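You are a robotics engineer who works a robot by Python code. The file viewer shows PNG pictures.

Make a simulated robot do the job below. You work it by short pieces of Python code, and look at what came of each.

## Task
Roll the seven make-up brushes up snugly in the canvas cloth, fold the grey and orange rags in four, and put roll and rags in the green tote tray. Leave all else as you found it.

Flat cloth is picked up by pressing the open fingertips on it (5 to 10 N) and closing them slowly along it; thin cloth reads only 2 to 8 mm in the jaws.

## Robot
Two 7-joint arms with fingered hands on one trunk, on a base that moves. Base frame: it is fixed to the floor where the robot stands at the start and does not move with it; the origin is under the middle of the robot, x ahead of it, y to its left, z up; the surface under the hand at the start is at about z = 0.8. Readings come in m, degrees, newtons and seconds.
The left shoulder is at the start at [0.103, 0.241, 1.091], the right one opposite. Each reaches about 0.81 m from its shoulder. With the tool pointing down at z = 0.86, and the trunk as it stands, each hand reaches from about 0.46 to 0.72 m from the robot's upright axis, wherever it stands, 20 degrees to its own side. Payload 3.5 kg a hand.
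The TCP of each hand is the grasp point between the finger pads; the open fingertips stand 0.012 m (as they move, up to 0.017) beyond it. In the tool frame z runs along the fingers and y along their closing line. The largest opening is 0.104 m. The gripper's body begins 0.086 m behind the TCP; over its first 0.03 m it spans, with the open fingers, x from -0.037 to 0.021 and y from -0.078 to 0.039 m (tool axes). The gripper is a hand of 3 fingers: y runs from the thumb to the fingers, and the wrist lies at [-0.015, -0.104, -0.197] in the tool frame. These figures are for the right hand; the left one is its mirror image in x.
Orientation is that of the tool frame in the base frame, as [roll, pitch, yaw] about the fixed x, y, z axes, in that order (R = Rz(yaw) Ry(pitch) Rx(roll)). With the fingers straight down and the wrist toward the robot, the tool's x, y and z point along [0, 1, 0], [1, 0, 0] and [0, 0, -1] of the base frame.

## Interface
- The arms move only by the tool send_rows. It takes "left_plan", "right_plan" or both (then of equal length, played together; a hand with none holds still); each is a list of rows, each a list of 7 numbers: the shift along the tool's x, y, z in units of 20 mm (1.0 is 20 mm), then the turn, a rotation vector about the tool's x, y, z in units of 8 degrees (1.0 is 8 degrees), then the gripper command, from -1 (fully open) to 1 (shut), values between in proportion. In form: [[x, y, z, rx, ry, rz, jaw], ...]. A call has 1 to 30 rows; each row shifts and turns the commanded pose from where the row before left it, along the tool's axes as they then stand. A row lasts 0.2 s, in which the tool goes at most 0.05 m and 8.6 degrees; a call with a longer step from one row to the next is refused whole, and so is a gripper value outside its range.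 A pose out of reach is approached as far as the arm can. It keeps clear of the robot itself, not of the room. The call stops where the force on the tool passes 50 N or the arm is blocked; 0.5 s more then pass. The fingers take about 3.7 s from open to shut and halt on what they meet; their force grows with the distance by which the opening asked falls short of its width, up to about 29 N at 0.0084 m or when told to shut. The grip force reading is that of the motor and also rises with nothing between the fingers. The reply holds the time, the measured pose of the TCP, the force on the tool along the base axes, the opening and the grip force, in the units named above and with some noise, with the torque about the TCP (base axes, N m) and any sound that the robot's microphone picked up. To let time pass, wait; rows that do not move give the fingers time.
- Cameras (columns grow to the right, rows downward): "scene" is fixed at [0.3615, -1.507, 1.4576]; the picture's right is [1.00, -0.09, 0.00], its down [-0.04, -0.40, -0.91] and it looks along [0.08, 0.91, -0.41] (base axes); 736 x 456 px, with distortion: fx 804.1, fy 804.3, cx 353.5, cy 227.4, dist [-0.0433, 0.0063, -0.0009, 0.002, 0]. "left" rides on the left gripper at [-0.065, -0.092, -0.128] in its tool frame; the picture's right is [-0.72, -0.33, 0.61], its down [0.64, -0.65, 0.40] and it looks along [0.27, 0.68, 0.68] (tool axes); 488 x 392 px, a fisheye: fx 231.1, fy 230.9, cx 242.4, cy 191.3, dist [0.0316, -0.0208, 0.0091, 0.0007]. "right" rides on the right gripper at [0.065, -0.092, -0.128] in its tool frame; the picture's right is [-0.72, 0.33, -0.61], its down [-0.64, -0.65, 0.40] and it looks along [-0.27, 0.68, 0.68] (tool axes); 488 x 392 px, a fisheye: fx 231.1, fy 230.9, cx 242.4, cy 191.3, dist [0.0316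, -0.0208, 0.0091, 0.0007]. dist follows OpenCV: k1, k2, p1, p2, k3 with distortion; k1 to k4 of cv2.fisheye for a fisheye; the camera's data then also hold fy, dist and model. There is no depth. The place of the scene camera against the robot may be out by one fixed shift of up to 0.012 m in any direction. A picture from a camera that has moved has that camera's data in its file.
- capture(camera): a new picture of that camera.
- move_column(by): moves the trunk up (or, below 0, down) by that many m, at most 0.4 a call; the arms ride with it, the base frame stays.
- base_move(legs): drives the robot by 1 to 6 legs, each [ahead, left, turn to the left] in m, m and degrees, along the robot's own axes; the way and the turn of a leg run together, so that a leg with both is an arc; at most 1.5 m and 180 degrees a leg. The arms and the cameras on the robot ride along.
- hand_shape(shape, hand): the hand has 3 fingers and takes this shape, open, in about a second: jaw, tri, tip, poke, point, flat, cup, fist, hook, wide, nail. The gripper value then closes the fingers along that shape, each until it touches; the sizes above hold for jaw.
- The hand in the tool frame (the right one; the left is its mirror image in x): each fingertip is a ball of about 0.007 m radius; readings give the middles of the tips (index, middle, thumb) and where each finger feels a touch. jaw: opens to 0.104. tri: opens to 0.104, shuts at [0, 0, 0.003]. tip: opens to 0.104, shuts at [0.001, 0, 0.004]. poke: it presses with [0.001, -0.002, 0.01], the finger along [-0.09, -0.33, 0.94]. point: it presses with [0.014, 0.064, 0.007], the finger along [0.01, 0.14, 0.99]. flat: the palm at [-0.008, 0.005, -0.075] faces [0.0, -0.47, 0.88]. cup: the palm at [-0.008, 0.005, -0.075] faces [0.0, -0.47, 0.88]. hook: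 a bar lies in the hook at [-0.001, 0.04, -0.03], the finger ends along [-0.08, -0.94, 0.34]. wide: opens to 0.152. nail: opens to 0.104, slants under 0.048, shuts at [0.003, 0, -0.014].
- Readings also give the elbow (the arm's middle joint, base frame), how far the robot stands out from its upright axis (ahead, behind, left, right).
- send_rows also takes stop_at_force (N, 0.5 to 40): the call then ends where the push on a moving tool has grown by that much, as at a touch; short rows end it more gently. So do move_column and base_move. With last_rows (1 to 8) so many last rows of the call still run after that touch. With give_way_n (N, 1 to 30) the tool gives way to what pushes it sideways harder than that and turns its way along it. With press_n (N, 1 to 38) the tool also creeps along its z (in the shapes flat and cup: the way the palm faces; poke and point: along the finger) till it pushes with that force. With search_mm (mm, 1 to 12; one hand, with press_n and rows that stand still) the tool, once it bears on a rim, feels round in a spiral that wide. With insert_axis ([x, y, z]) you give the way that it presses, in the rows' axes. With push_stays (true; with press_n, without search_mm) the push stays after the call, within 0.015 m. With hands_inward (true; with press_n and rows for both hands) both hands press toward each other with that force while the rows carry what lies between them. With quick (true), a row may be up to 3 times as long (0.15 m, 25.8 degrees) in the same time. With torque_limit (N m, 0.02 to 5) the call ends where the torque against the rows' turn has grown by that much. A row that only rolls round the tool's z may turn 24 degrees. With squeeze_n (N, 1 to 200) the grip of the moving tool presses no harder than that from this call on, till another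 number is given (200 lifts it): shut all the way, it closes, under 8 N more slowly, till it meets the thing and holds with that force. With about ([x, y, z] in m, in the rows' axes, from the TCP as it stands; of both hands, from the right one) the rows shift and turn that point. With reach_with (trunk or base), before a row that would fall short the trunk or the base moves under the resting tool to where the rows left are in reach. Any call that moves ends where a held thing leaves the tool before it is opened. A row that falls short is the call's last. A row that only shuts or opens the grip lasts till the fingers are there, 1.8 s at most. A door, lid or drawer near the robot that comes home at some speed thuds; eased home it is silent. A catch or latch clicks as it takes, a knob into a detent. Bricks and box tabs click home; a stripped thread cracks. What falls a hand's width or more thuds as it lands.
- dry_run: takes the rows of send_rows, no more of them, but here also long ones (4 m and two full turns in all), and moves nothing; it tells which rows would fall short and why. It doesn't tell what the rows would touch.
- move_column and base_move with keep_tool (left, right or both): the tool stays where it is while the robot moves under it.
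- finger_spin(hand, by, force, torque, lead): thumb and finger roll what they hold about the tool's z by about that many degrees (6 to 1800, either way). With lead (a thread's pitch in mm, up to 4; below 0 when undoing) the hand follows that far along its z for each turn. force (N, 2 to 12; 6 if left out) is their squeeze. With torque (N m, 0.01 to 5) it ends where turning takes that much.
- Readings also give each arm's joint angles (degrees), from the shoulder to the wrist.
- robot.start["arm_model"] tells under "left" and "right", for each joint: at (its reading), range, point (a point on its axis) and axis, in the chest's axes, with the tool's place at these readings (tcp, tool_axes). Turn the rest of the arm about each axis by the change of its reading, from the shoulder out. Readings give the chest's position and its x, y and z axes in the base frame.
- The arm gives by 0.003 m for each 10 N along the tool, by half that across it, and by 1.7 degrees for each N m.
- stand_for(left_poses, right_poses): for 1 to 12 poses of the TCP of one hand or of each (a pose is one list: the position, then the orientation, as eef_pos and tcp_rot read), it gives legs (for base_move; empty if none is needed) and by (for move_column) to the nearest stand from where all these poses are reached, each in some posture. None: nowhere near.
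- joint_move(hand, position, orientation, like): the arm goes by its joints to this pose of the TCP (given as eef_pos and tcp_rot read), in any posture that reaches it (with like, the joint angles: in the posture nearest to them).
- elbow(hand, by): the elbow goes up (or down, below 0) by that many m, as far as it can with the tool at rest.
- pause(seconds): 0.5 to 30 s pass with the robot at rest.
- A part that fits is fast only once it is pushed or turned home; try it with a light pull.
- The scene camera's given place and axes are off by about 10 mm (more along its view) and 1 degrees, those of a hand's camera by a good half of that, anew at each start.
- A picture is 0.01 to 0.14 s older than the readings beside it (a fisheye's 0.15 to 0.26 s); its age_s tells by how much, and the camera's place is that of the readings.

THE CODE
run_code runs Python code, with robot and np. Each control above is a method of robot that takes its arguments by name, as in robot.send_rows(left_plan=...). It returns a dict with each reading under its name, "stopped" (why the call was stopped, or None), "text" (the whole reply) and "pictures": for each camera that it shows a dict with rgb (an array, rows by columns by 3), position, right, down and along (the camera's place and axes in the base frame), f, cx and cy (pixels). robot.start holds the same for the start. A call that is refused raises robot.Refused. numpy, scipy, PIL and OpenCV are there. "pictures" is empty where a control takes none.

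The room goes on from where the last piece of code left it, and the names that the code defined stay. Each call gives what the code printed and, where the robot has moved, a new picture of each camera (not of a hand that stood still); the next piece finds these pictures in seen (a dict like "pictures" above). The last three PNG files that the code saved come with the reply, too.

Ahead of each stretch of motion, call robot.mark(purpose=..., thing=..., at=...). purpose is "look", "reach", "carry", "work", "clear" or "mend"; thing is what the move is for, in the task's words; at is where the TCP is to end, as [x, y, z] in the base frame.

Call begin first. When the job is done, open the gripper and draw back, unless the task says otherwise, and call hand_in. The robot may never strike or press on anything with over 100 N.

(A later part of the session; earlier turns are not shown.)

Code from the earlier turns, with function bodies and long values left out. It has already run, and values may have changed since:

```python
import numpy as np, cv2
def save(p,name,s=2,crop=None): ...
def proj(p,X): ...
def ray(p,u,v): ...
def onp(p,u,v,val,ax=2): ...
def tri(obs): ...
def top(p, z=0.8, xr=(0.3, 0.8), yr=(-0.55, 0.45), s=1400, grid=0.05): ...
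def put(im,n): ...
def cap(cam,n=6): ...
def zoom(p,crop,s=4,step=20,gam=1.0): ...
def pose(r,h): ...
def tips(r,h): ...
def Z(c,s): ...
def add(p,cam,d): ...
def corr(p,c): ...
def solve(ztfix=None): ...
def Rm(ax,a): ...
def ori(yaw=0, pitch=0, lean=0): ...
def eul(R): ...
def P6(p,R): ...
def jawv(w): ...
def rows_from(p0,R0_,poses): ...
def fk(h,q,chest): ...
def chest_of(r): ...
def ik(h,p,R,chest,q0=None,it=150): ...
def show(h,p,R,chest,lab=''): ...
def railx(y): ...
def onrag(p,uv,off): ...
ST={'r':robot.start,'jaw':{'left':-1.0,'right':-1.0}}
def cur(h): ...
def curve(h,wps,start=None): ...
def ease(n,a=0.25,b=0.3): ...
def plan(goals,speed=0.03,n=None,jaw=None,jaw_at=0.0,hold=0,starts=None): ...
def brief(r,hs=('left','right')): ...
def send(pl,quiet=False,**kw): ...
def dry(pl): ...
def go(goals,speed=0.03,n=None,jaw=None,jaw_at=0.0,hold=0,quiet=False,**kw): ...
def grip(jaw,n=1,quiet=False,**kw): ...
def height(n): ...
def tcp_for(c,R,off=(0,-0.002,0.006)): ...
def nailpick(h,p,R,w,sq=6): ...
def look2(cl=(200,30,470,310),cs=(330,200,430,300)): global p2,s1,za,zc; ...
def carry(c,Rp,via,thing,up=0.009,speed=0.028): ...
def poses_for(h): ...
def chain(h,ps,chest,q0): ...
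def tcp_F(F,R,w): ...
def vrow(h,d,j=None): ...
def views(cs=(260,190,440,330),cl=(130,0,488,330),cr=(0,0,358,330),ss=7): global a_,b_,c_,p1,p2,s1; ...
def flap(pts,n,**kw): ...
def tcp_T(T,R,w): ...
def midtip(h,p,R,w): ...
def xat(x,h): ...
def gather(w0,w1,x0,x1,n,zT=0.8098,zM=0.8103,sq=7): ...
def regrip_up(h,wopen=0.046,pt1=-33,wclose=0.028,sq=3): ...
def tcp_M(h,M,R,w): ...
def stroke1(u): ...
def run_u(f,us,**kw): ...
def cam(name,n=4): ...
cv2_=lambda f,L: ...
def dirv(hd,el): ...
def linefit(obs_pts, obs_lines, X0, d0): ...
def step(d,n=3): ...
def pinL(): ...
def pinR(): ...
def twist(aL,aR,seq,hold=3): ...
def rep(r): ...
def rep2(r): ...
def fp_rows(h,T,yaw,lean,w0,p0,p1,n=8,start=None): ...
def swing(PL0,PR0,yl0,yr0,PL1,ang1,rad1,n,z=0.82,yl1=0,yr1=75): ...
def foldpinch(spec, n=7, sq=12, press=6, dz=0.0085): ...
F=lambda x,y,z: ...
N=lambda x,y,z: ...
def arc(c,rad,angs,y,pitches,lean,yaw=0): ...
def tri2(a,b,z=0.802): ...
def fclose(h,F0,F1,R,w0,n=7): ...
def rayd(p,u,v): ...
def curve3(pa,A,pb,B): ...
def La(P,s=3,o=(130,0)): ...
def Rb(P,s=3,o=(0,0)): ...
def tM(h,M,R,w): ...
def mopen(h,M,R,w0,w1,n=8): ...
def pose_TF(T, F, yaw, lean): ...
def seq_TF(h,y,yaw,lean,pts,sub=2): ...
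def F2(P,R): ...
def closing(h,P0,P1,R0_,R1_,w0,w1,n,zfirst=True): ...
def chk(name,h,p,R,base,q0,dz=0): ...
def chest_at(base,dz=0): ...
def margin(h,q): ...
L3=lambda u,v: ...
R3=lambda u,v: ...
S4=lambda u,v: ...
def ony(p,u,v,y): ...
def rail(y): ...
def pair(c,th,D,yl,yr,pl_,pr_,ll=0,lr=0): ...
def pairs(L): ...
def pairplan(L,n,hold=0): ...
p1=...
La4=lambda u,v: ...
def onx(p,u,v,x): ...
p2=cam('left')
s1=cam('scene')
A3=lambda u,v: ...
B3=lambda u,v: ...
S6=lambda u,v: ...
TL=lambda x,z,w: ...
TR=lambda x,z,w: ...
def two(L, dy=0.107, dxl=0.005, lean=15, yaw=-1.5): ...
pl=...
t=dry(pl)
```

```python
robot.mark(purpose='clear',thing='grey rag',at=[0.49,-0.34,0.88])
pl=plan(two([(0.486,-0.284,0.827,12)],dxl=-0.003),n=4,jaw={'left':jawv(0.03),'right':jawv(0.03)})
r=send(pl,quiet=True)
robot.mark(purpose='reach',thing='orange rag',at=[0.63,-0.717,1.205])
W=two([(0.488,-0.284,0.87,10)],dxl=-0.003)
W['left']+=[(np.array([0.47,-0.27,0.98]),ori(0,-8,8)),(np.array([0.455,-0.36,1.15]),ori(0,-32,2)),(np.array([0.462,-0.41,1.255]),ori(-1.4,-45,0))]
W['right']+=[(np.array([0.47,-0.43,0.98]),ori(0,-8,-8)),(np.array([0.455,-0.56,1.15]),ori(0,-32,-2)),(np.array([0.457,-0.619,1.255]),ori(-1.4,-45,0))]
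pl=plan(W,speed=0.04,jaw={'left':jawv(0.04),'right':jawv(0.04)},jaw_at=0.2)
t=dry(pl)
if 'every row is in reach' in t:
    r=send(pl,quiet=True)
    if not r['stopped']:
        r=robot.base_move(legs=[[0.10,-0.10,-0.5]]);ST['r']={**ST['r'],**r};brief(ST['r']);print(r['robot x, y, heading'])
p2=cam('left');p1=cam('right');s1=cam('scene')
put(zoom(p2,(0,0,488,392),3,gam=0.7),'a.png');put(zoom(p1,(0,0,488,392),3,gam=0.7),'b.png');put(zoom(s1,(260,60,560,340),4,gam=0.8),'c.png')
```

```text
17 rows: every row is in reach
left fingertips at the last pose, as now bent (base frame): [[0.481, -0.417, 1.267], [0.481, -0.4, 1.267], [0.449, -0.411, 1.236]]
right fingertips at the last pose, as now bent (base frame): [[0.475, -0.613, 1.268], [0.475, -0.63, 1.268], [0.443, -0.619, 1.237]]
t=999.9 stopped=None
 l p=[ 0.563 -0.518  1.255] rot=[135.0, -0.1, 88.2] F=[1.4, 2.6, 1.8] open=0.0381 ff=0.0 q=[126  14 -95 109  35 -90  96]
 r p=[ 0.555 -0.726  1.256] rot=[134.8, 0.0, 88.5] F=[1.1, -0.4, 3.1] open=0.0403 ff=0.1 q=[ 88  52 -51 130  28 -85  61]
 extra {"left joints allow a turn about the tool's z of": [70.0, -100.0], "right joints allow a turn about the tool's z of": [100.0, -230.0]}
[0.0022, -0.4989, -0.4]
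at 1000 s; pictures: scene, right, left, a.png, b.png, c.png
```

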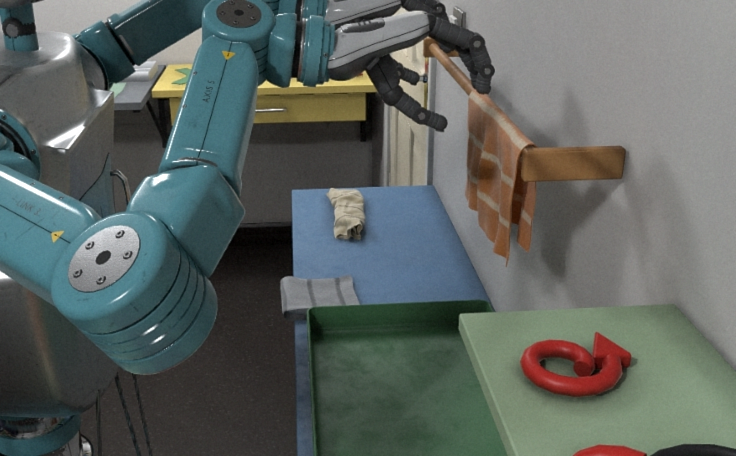

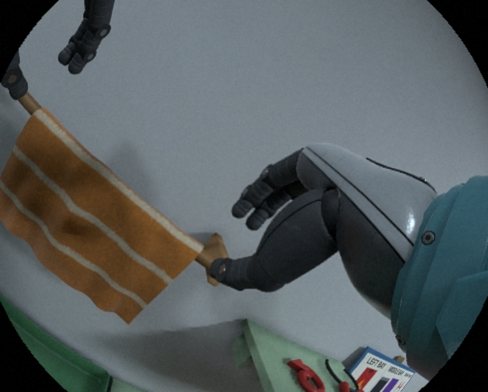

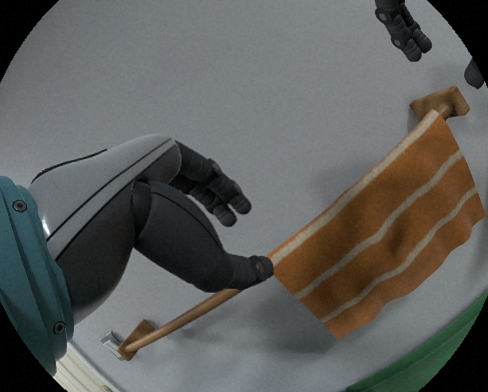

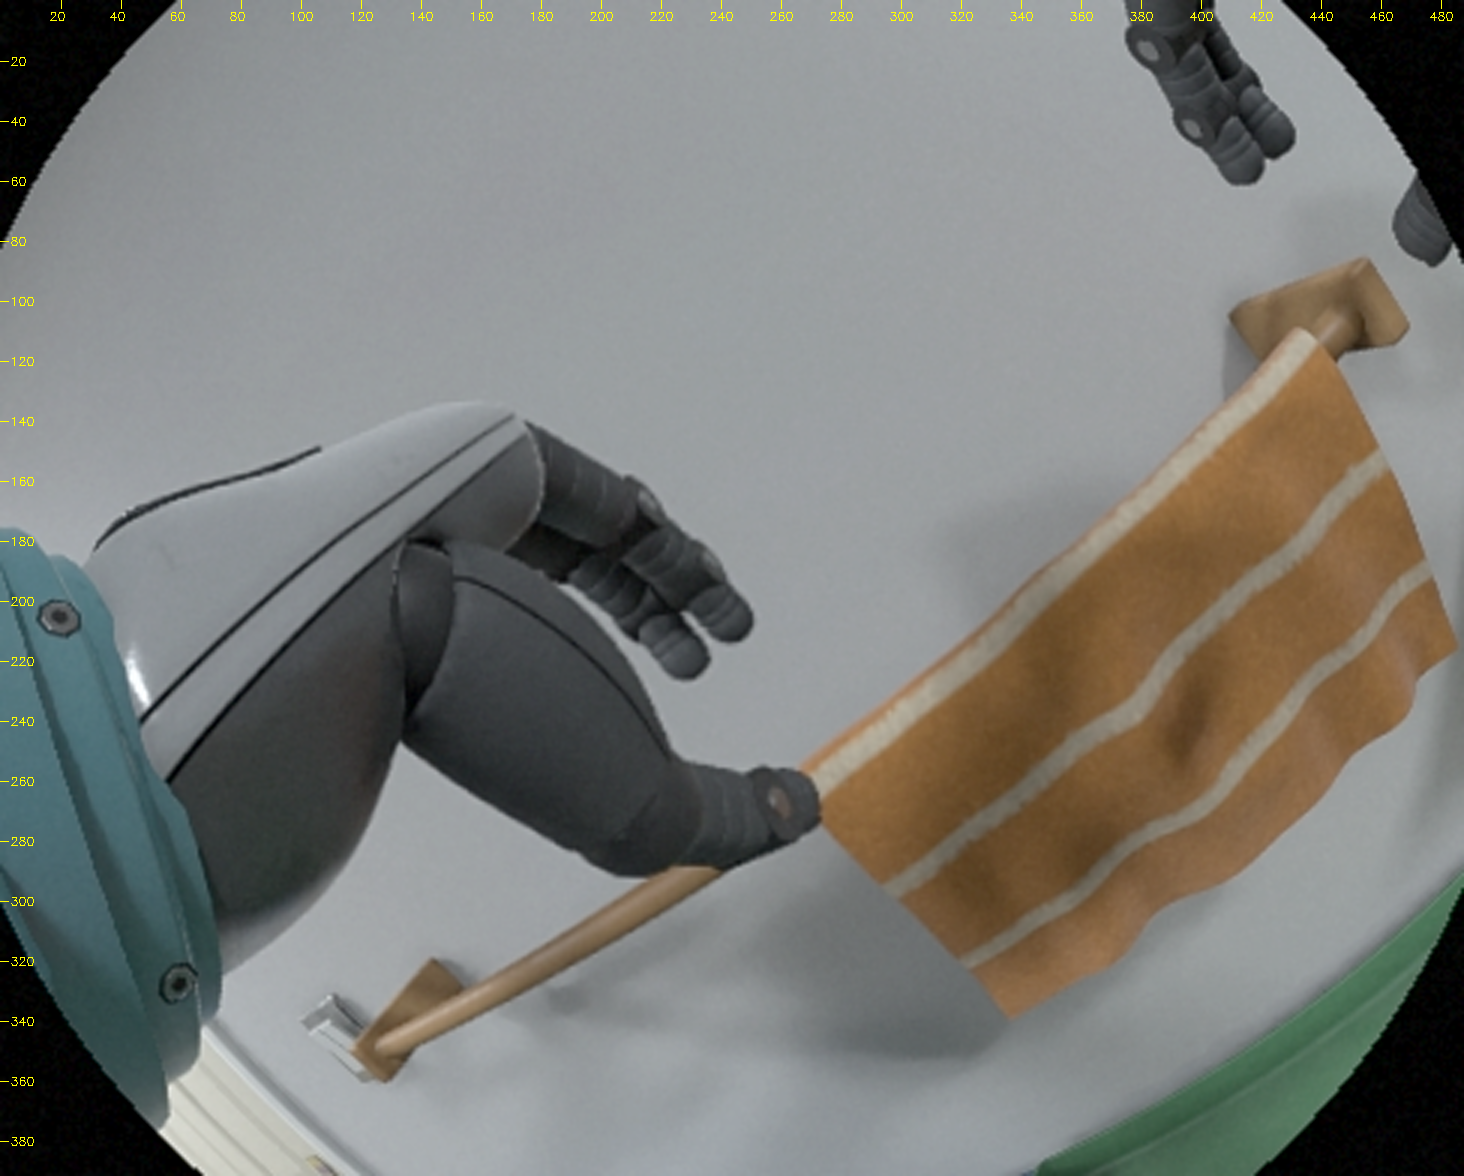

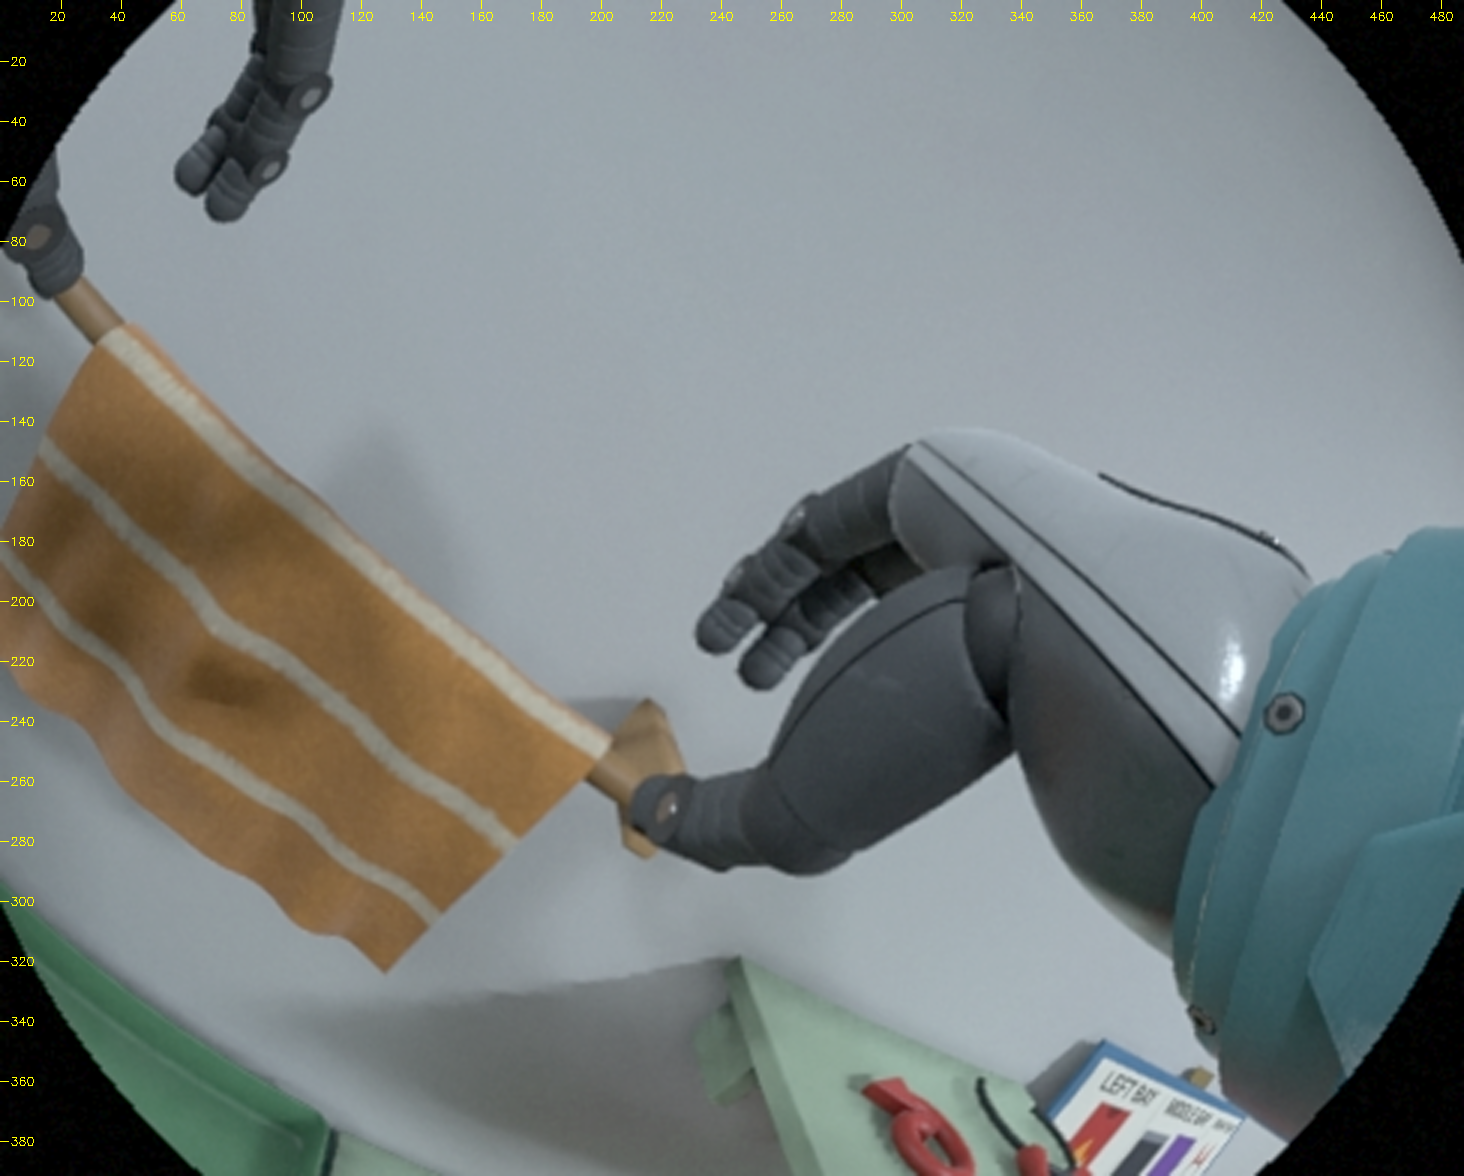

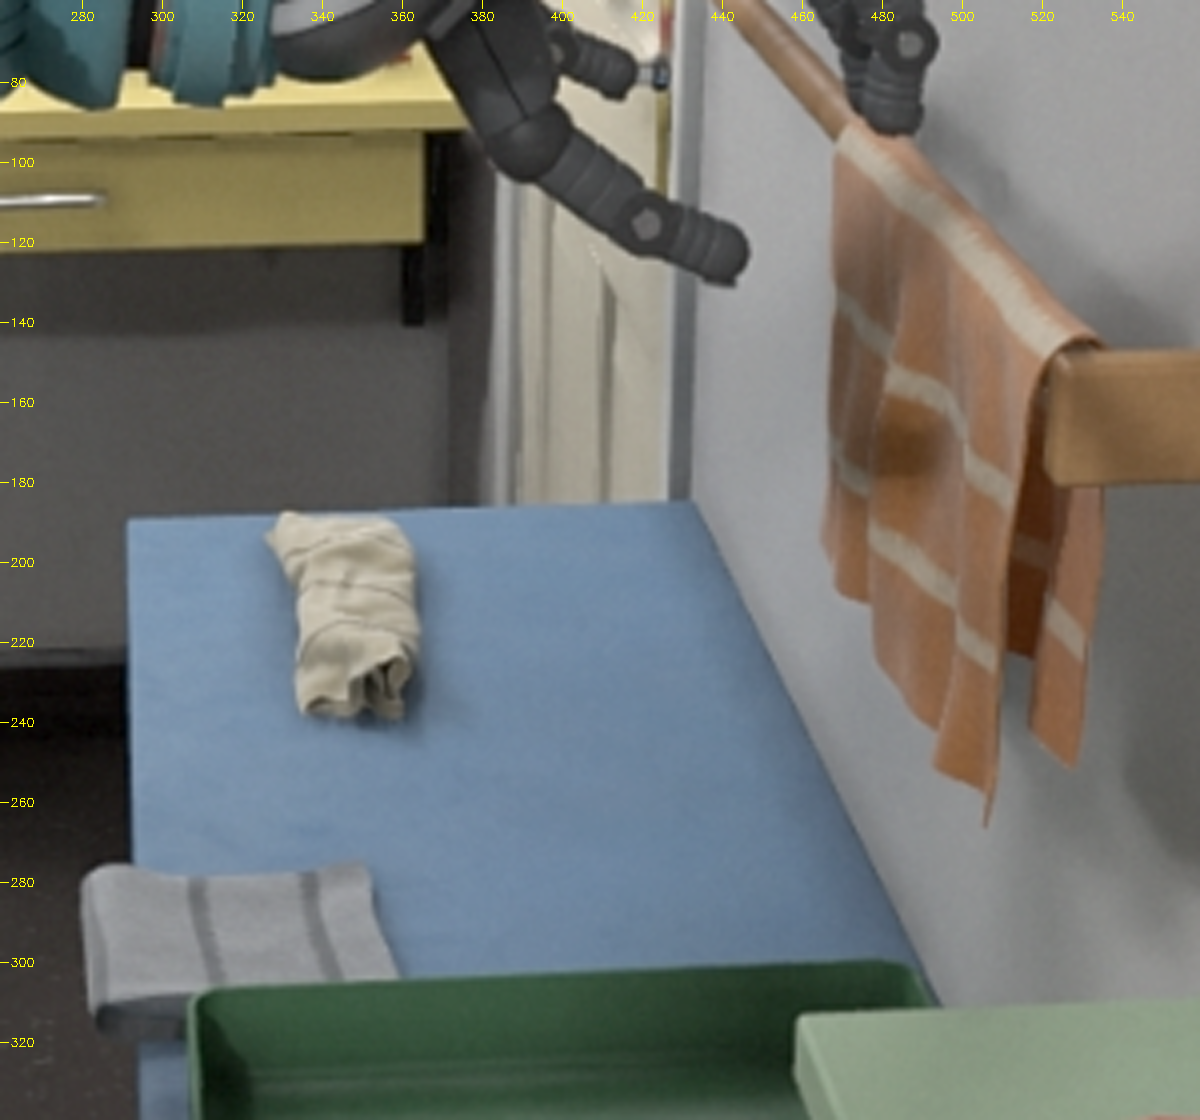

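```python
L3=lambda u,v:(p2,u/3-0.5,v/3-0.5);R3=lambda u,v:(p1,u/3-0.5,v/3-0.5);S4=lambda u,v:(s1,260+u/4-0.5,60+v/4-0.5)
for nm,obs in (('stripe R',[L3(1309,338),R3(604,750)]),('stripe L',[L3(815,785),R3(111,333)]),('stripe L scene',[R3(111,333),S4(845,133)]),('stripe R scene',[R3(604,750),S4(1055,348)]),('corner R',[L3(1458,650),R3(386,973)]),('rail R',[L3(1330,335),R3(603,772)])):
    X,e=tri(obs);print(nm,X,np.round(np.array(e).ravel(),1))
print(rail(-0.51),rail(-0.717))
print(ony(s1,260+1078/4-.5,60+368/4-.5,-0.735))
```

```text
stripe R [ 0.627 -0.736  1.208] [ 0.3  0.3  0.2 -0.4]
stripe L [ 0.611 -0.502  1.211] [ 0.3  0.6  0.4 -0.4]
stripe L scene [ 0.625 -0.493  1.206] [-0.2  0.1  0.1 -0.1]
stripe R scene [ 0.62  -0.734  1.209] [-0.2  0.3  0.1 -0.4]
corner R [ 0.619 -0.727  1.067] [ 0.2  0.3  0.2 -0.3]
rail R [ 0.616 -0.737  1.206] [ 1.1  1.   0.8 -1.2]
[ 0.633 -0.51   1.202] [ 0.629 -0.717  1.202]
[ 0.626 -0.735  1.204]
at 1000 s; pictures: none, as the robot has not moved
```

```python
Rp=ori(-1.4,-50,0);nrm=-Rp[:,2]
GL=rail(-0.511)+[0,0,0.001]+nrm*0.003;GR=rail(-0.716)+[-0.0005,0,0.001]+nrm*0.003
pl=plan({'left':[(GL+nrm*0.035,Rp),(GL,Rp)],'right':[(GR+nrm*0.035,Rp),(GR,Rp)]},n=9)
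t=dry(pl)
if 'every row is in reach' in t:
    r=send(pl,stop_at_force=6,quiet=True)
    if not r['stopped']:
        robot.mark(purpose='work',thing='orange rag',at=[float(a) for a in GR])
        r=grip({'left':1.0,'right':1.0},n=6,squeeze_n=10)
    for h in ('left','right'): print(h,tips(r,h))
    views(cs=(420,40,560,190),cl=(130,60,400,330),cr=(90,60,360,330),ss=7)
```

```text
9 rows: every row is in reach
left fingertips at the last pose, as now bent (base frame): [[0.651, -0.518, 1.222], [0.652, -0.501, 1.223], [0.615, -0.511, 1.181]]
right fingertips at the last pose, as now bent (base frame): [[0.647, -0.711, 1.222], [0.647, -0.728, 1.222], [0.611, -0.716, 1.181]]
t=1007.1 stopped=None
 l p=[ 0.63  -0.512  1.207] rot=[130.0, 0.1, 88.4] F=[0.0, 2.6, 4.8] open=0.0070 ff=10.3 q=[ 118   13 -103  101   20  -82  101]
 r p=[ 0.626 -0.717  1.205] rot=[130.2, -0.1, 88.5] F=[0.0, -1.5, 6.6] open=0.0115 ff=9.9 q=[ 79  48 -56 119  10 -72  64]
 extra {'left_mean force': [0.9, 2.48, 3.69], 'left_touch': [None, None, [-0.0002, -0.0095, 0.0058]], 'right_mean force': [0.2, -1.08, 4.86], 'right_touch': [[0.0057, 0.0072, 0.0059], [-0.0106, 0.007, 0.0065], None], "left joints allow a turn about the tool's z of": [80.0, -120.0], "right joints allow a turn about the tool's z of": [60.0, -230.0]}
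left [[ 0.641 -0.518  1.213]
 [ 0.642 -0.501  1.213]
 [ 0.622 -0.512  1.192]]
right [[ 0.637 -0.711  1.212]
 [ 0.638 -0.728  1.212]
 [ 0.617 -0.717  1.191]]
at 1008 s; pictures: scene, right, left, a.png, b.png, c.png
```

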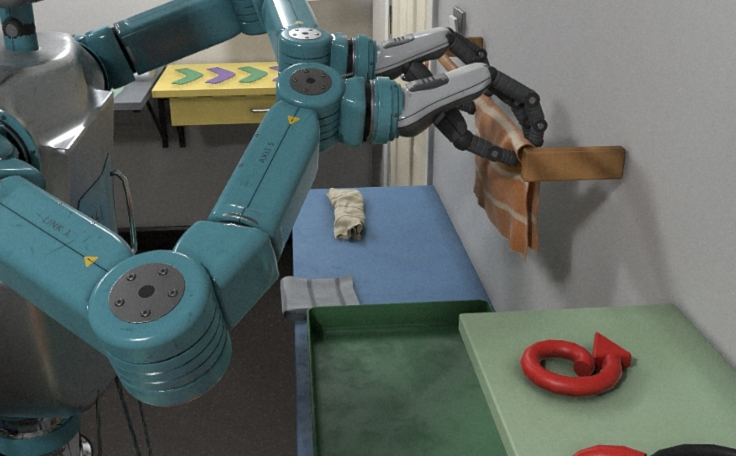

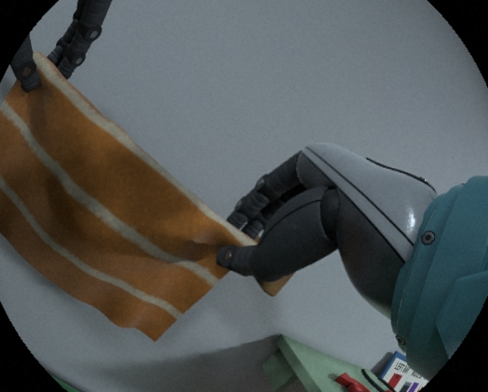

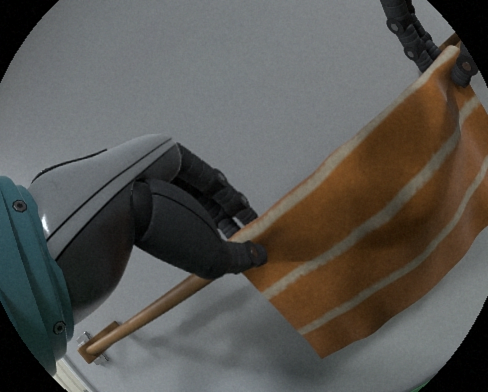

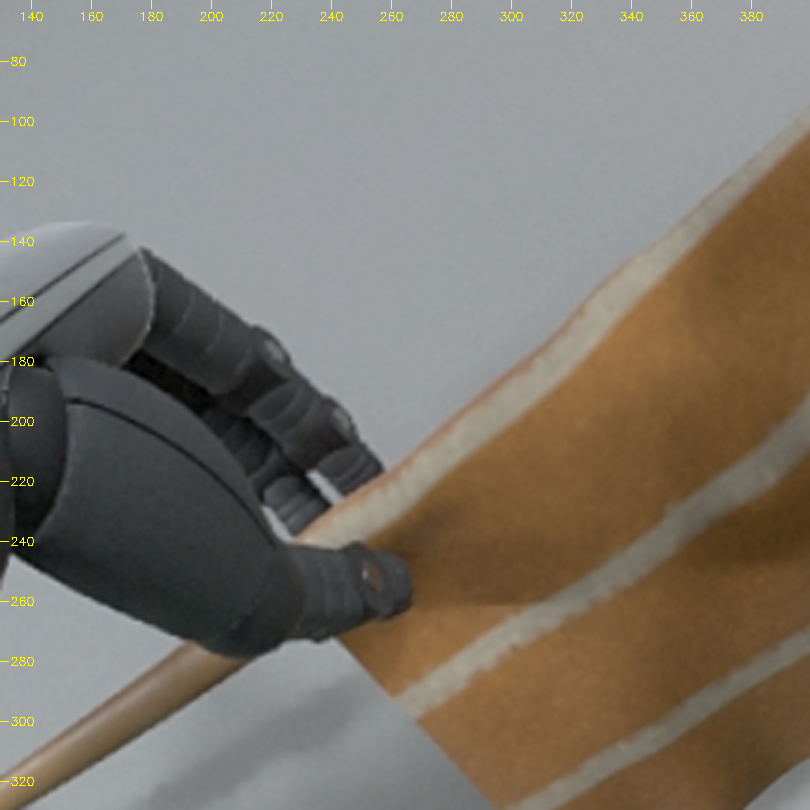

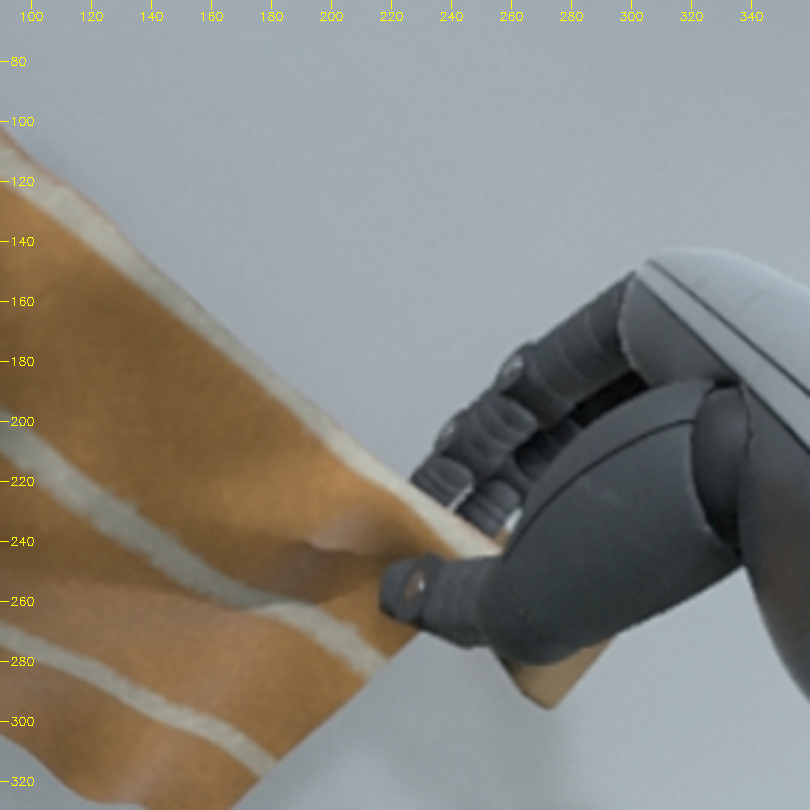

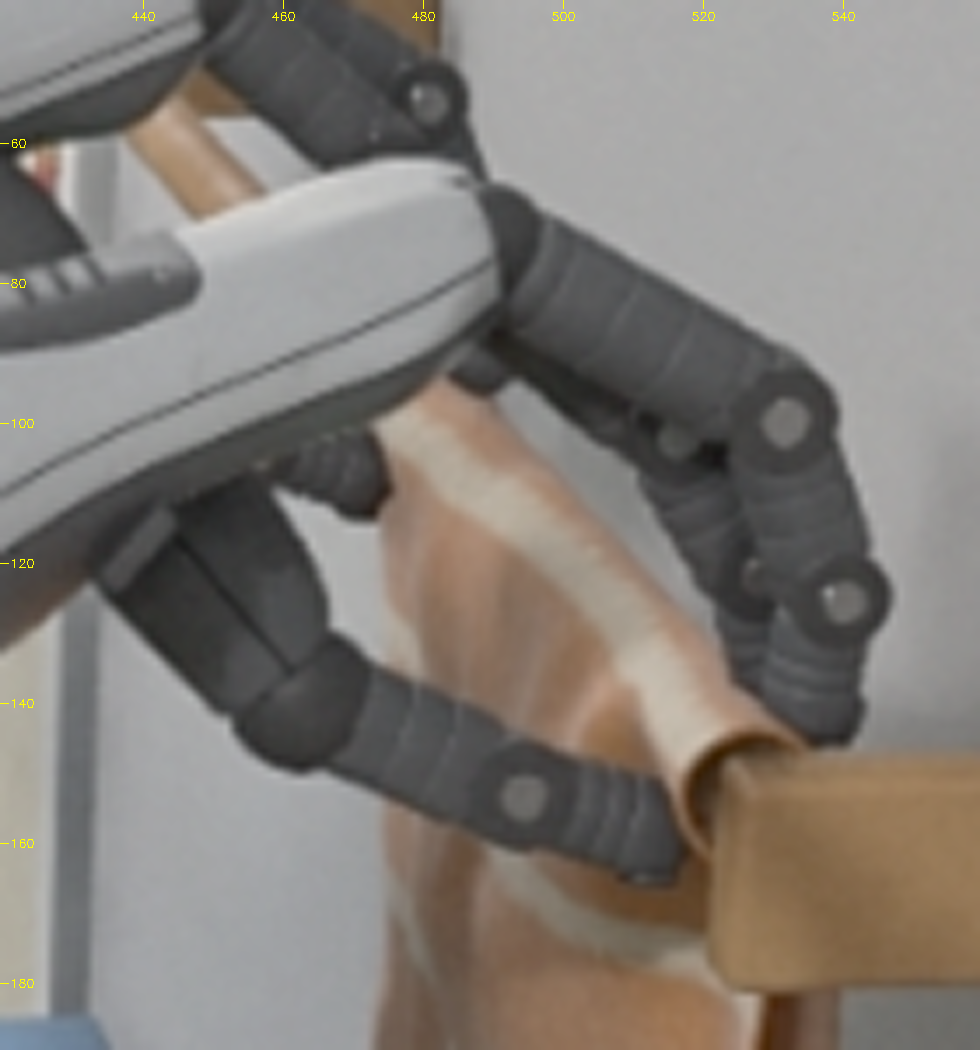

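```python
pl=plan({'left':[(GL+nrm*0.025+[0,0,0.001],Rp)],'right':[(GR+nrm*0.025+[0,0,0.001],Rp)]},n=10,hold=2)
r=send(pl,squeeze_n=12)
for h in ('left','right'): print(h,tips(r,h))
views(cs=(420,40,560,190),cl=(130,60,400,330),cr=(90,60,360,330),ss=7)
```

```text
t=1010.4 stopped=None
 l p=[ 0.613 -0.51   1.219] rot=[130.2, 0.1, 88.5] F=[1.8, 2.6, 1.4] open=0.0041 ff=11.7 q=[ 119   14 -101  104   22  -85  100]
 r p=[ 0.608 -0.716  1.221] rot=[129.8, 0.0, 88.3] F=[1.1, -0.6, 3.0] open=0.0059 ff=11.9 q=[ 81  49 -56 123  12 -75  65]
 extra {'left_mean force': [1.76, 2.64, 1.42], 'right_mean force': [1.24, -0.57, 2.85], "left joints allow a turn about the tool's z of": [80.0, -110.0], "right joints allow a turn about the tool's z of": [90.0, -240.0]}
left [[ 0.62  -0.517  1.223]
 [ 0.62  -0.5    1.223]
 [ 0.609 -0.51   1.213]]
right [[ 0.615 -0.709  1.224]
 [ 0.614 -0.727  1.224]
 [ 0.605 -0.714  1.214]]
at 1011 s; pictures: scene, right, left, a.png, b.png, c.png
```

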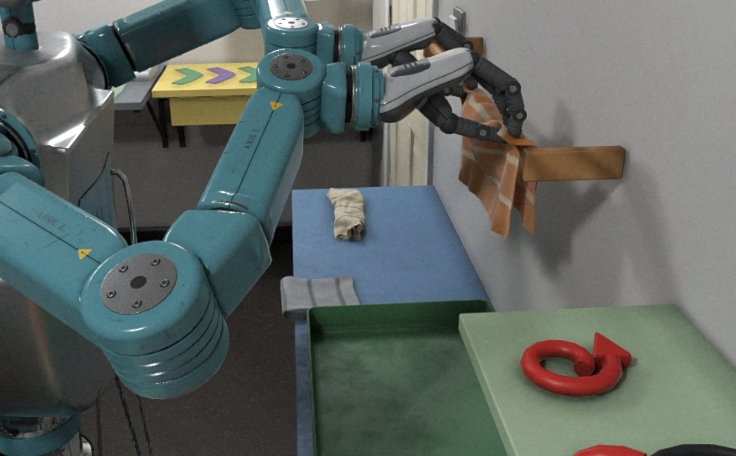

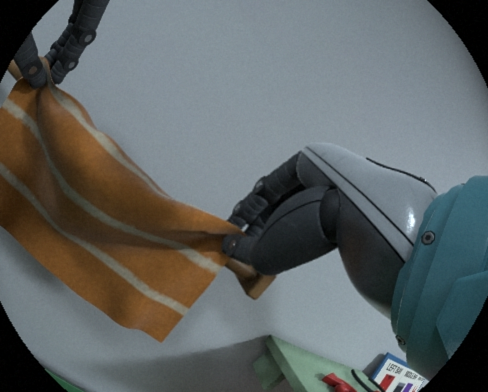

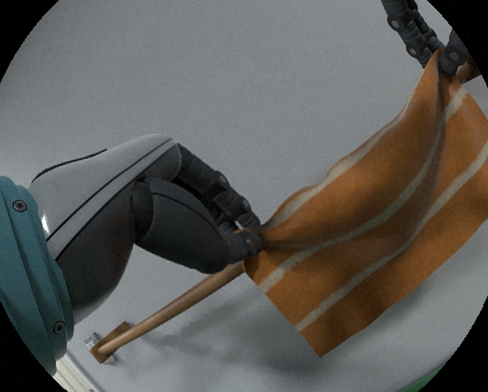

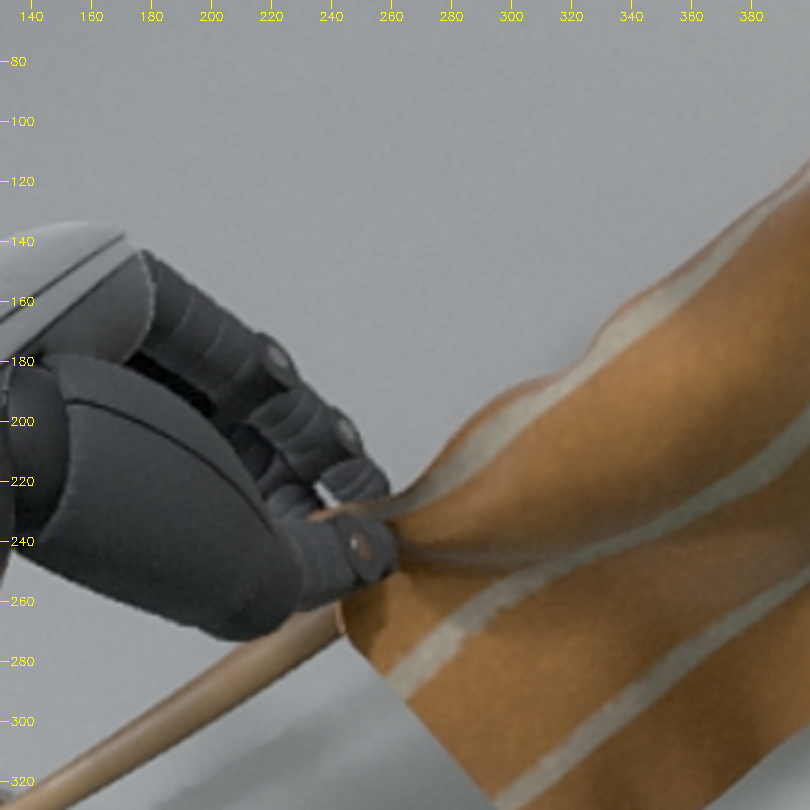

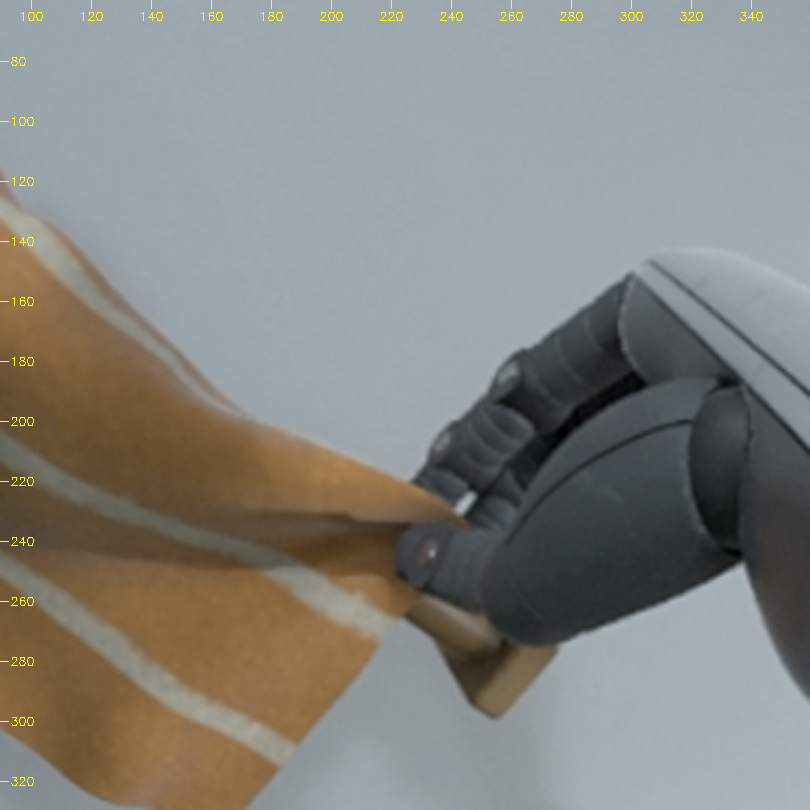

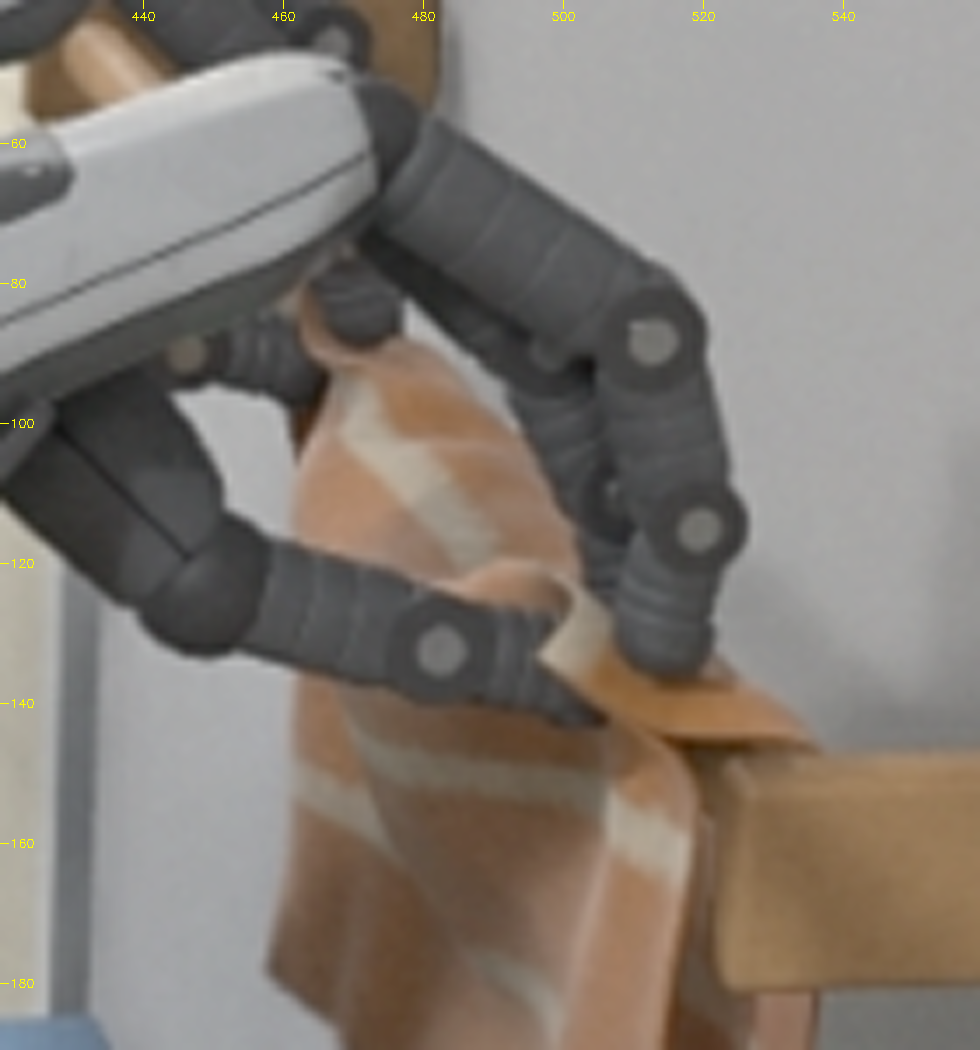

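```python
robot.mark(purpose='carry',thing='orange rag',at=[0.52,-0.69,1.27])
pl=plan({'left':[(np.array([0.585,-0.507,1.262]),ori(-1,-47,0)),(np.array([0.54,-0.498,1.295]),ori(1,-42,0)),(np.array([0.505,-0.48,1.27]),ori(5,-35,0))],
         'right':[(np.array([0.58,-0.717,1.262]),ori(-1,-47,0)),(np.array([0.54,-0.712,1.295]),ori(1,-42,0)),(np.array([0.52,-0.694,1.27]),ori(5,-35,0))]},n=13,hold=1)
t=dry(pl)
if 'every row is in reach' in t:
    r=send(pl)
    views(cs=(320,40,520,260),cl=(130,0,488,392),cr=(0,0,358,392),ss=5)
```

```text
14 rows: every row is in reach
left fingertips at the last pose, as now bent (base frame): [[0.513, -0.487, 1.27], [0.511, -0.469, 1.271], [0.5, -0.481, 1.264]]
right fingertips at the last pose, as now bent (base frame): [[0.526, -0.687, 1.271], [0.528, -0.704, 1.271], [0.514, -0.693, 1.265]]
t=1014.2 stopped=None
 l p=[ 0.504 -0.481  1.269] rot=[144.8, -0.3, 95.3] F=[0.6, 2.1, 1.3] open=0.0041 ff=12.2 q=[ 131   16  -88  114   53 -102   96]
 r p=[ 0.519 -0.694  1.27 ] rot=[144.9, 0.4, 95.3] F=[1.3, -0.6, 3.2] open=0.0048 ff=11.8 q=[ 96  48 -48 128  47 -93  56]
 extra {"left joints allow a turn about the tool's z of": [230.0, -100.0], "right joints allow a turn about the tool's z of": [110.0, -220.0]}
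at 1015 s; pictures: scene, right, left, a.png, b.png, c.png
```

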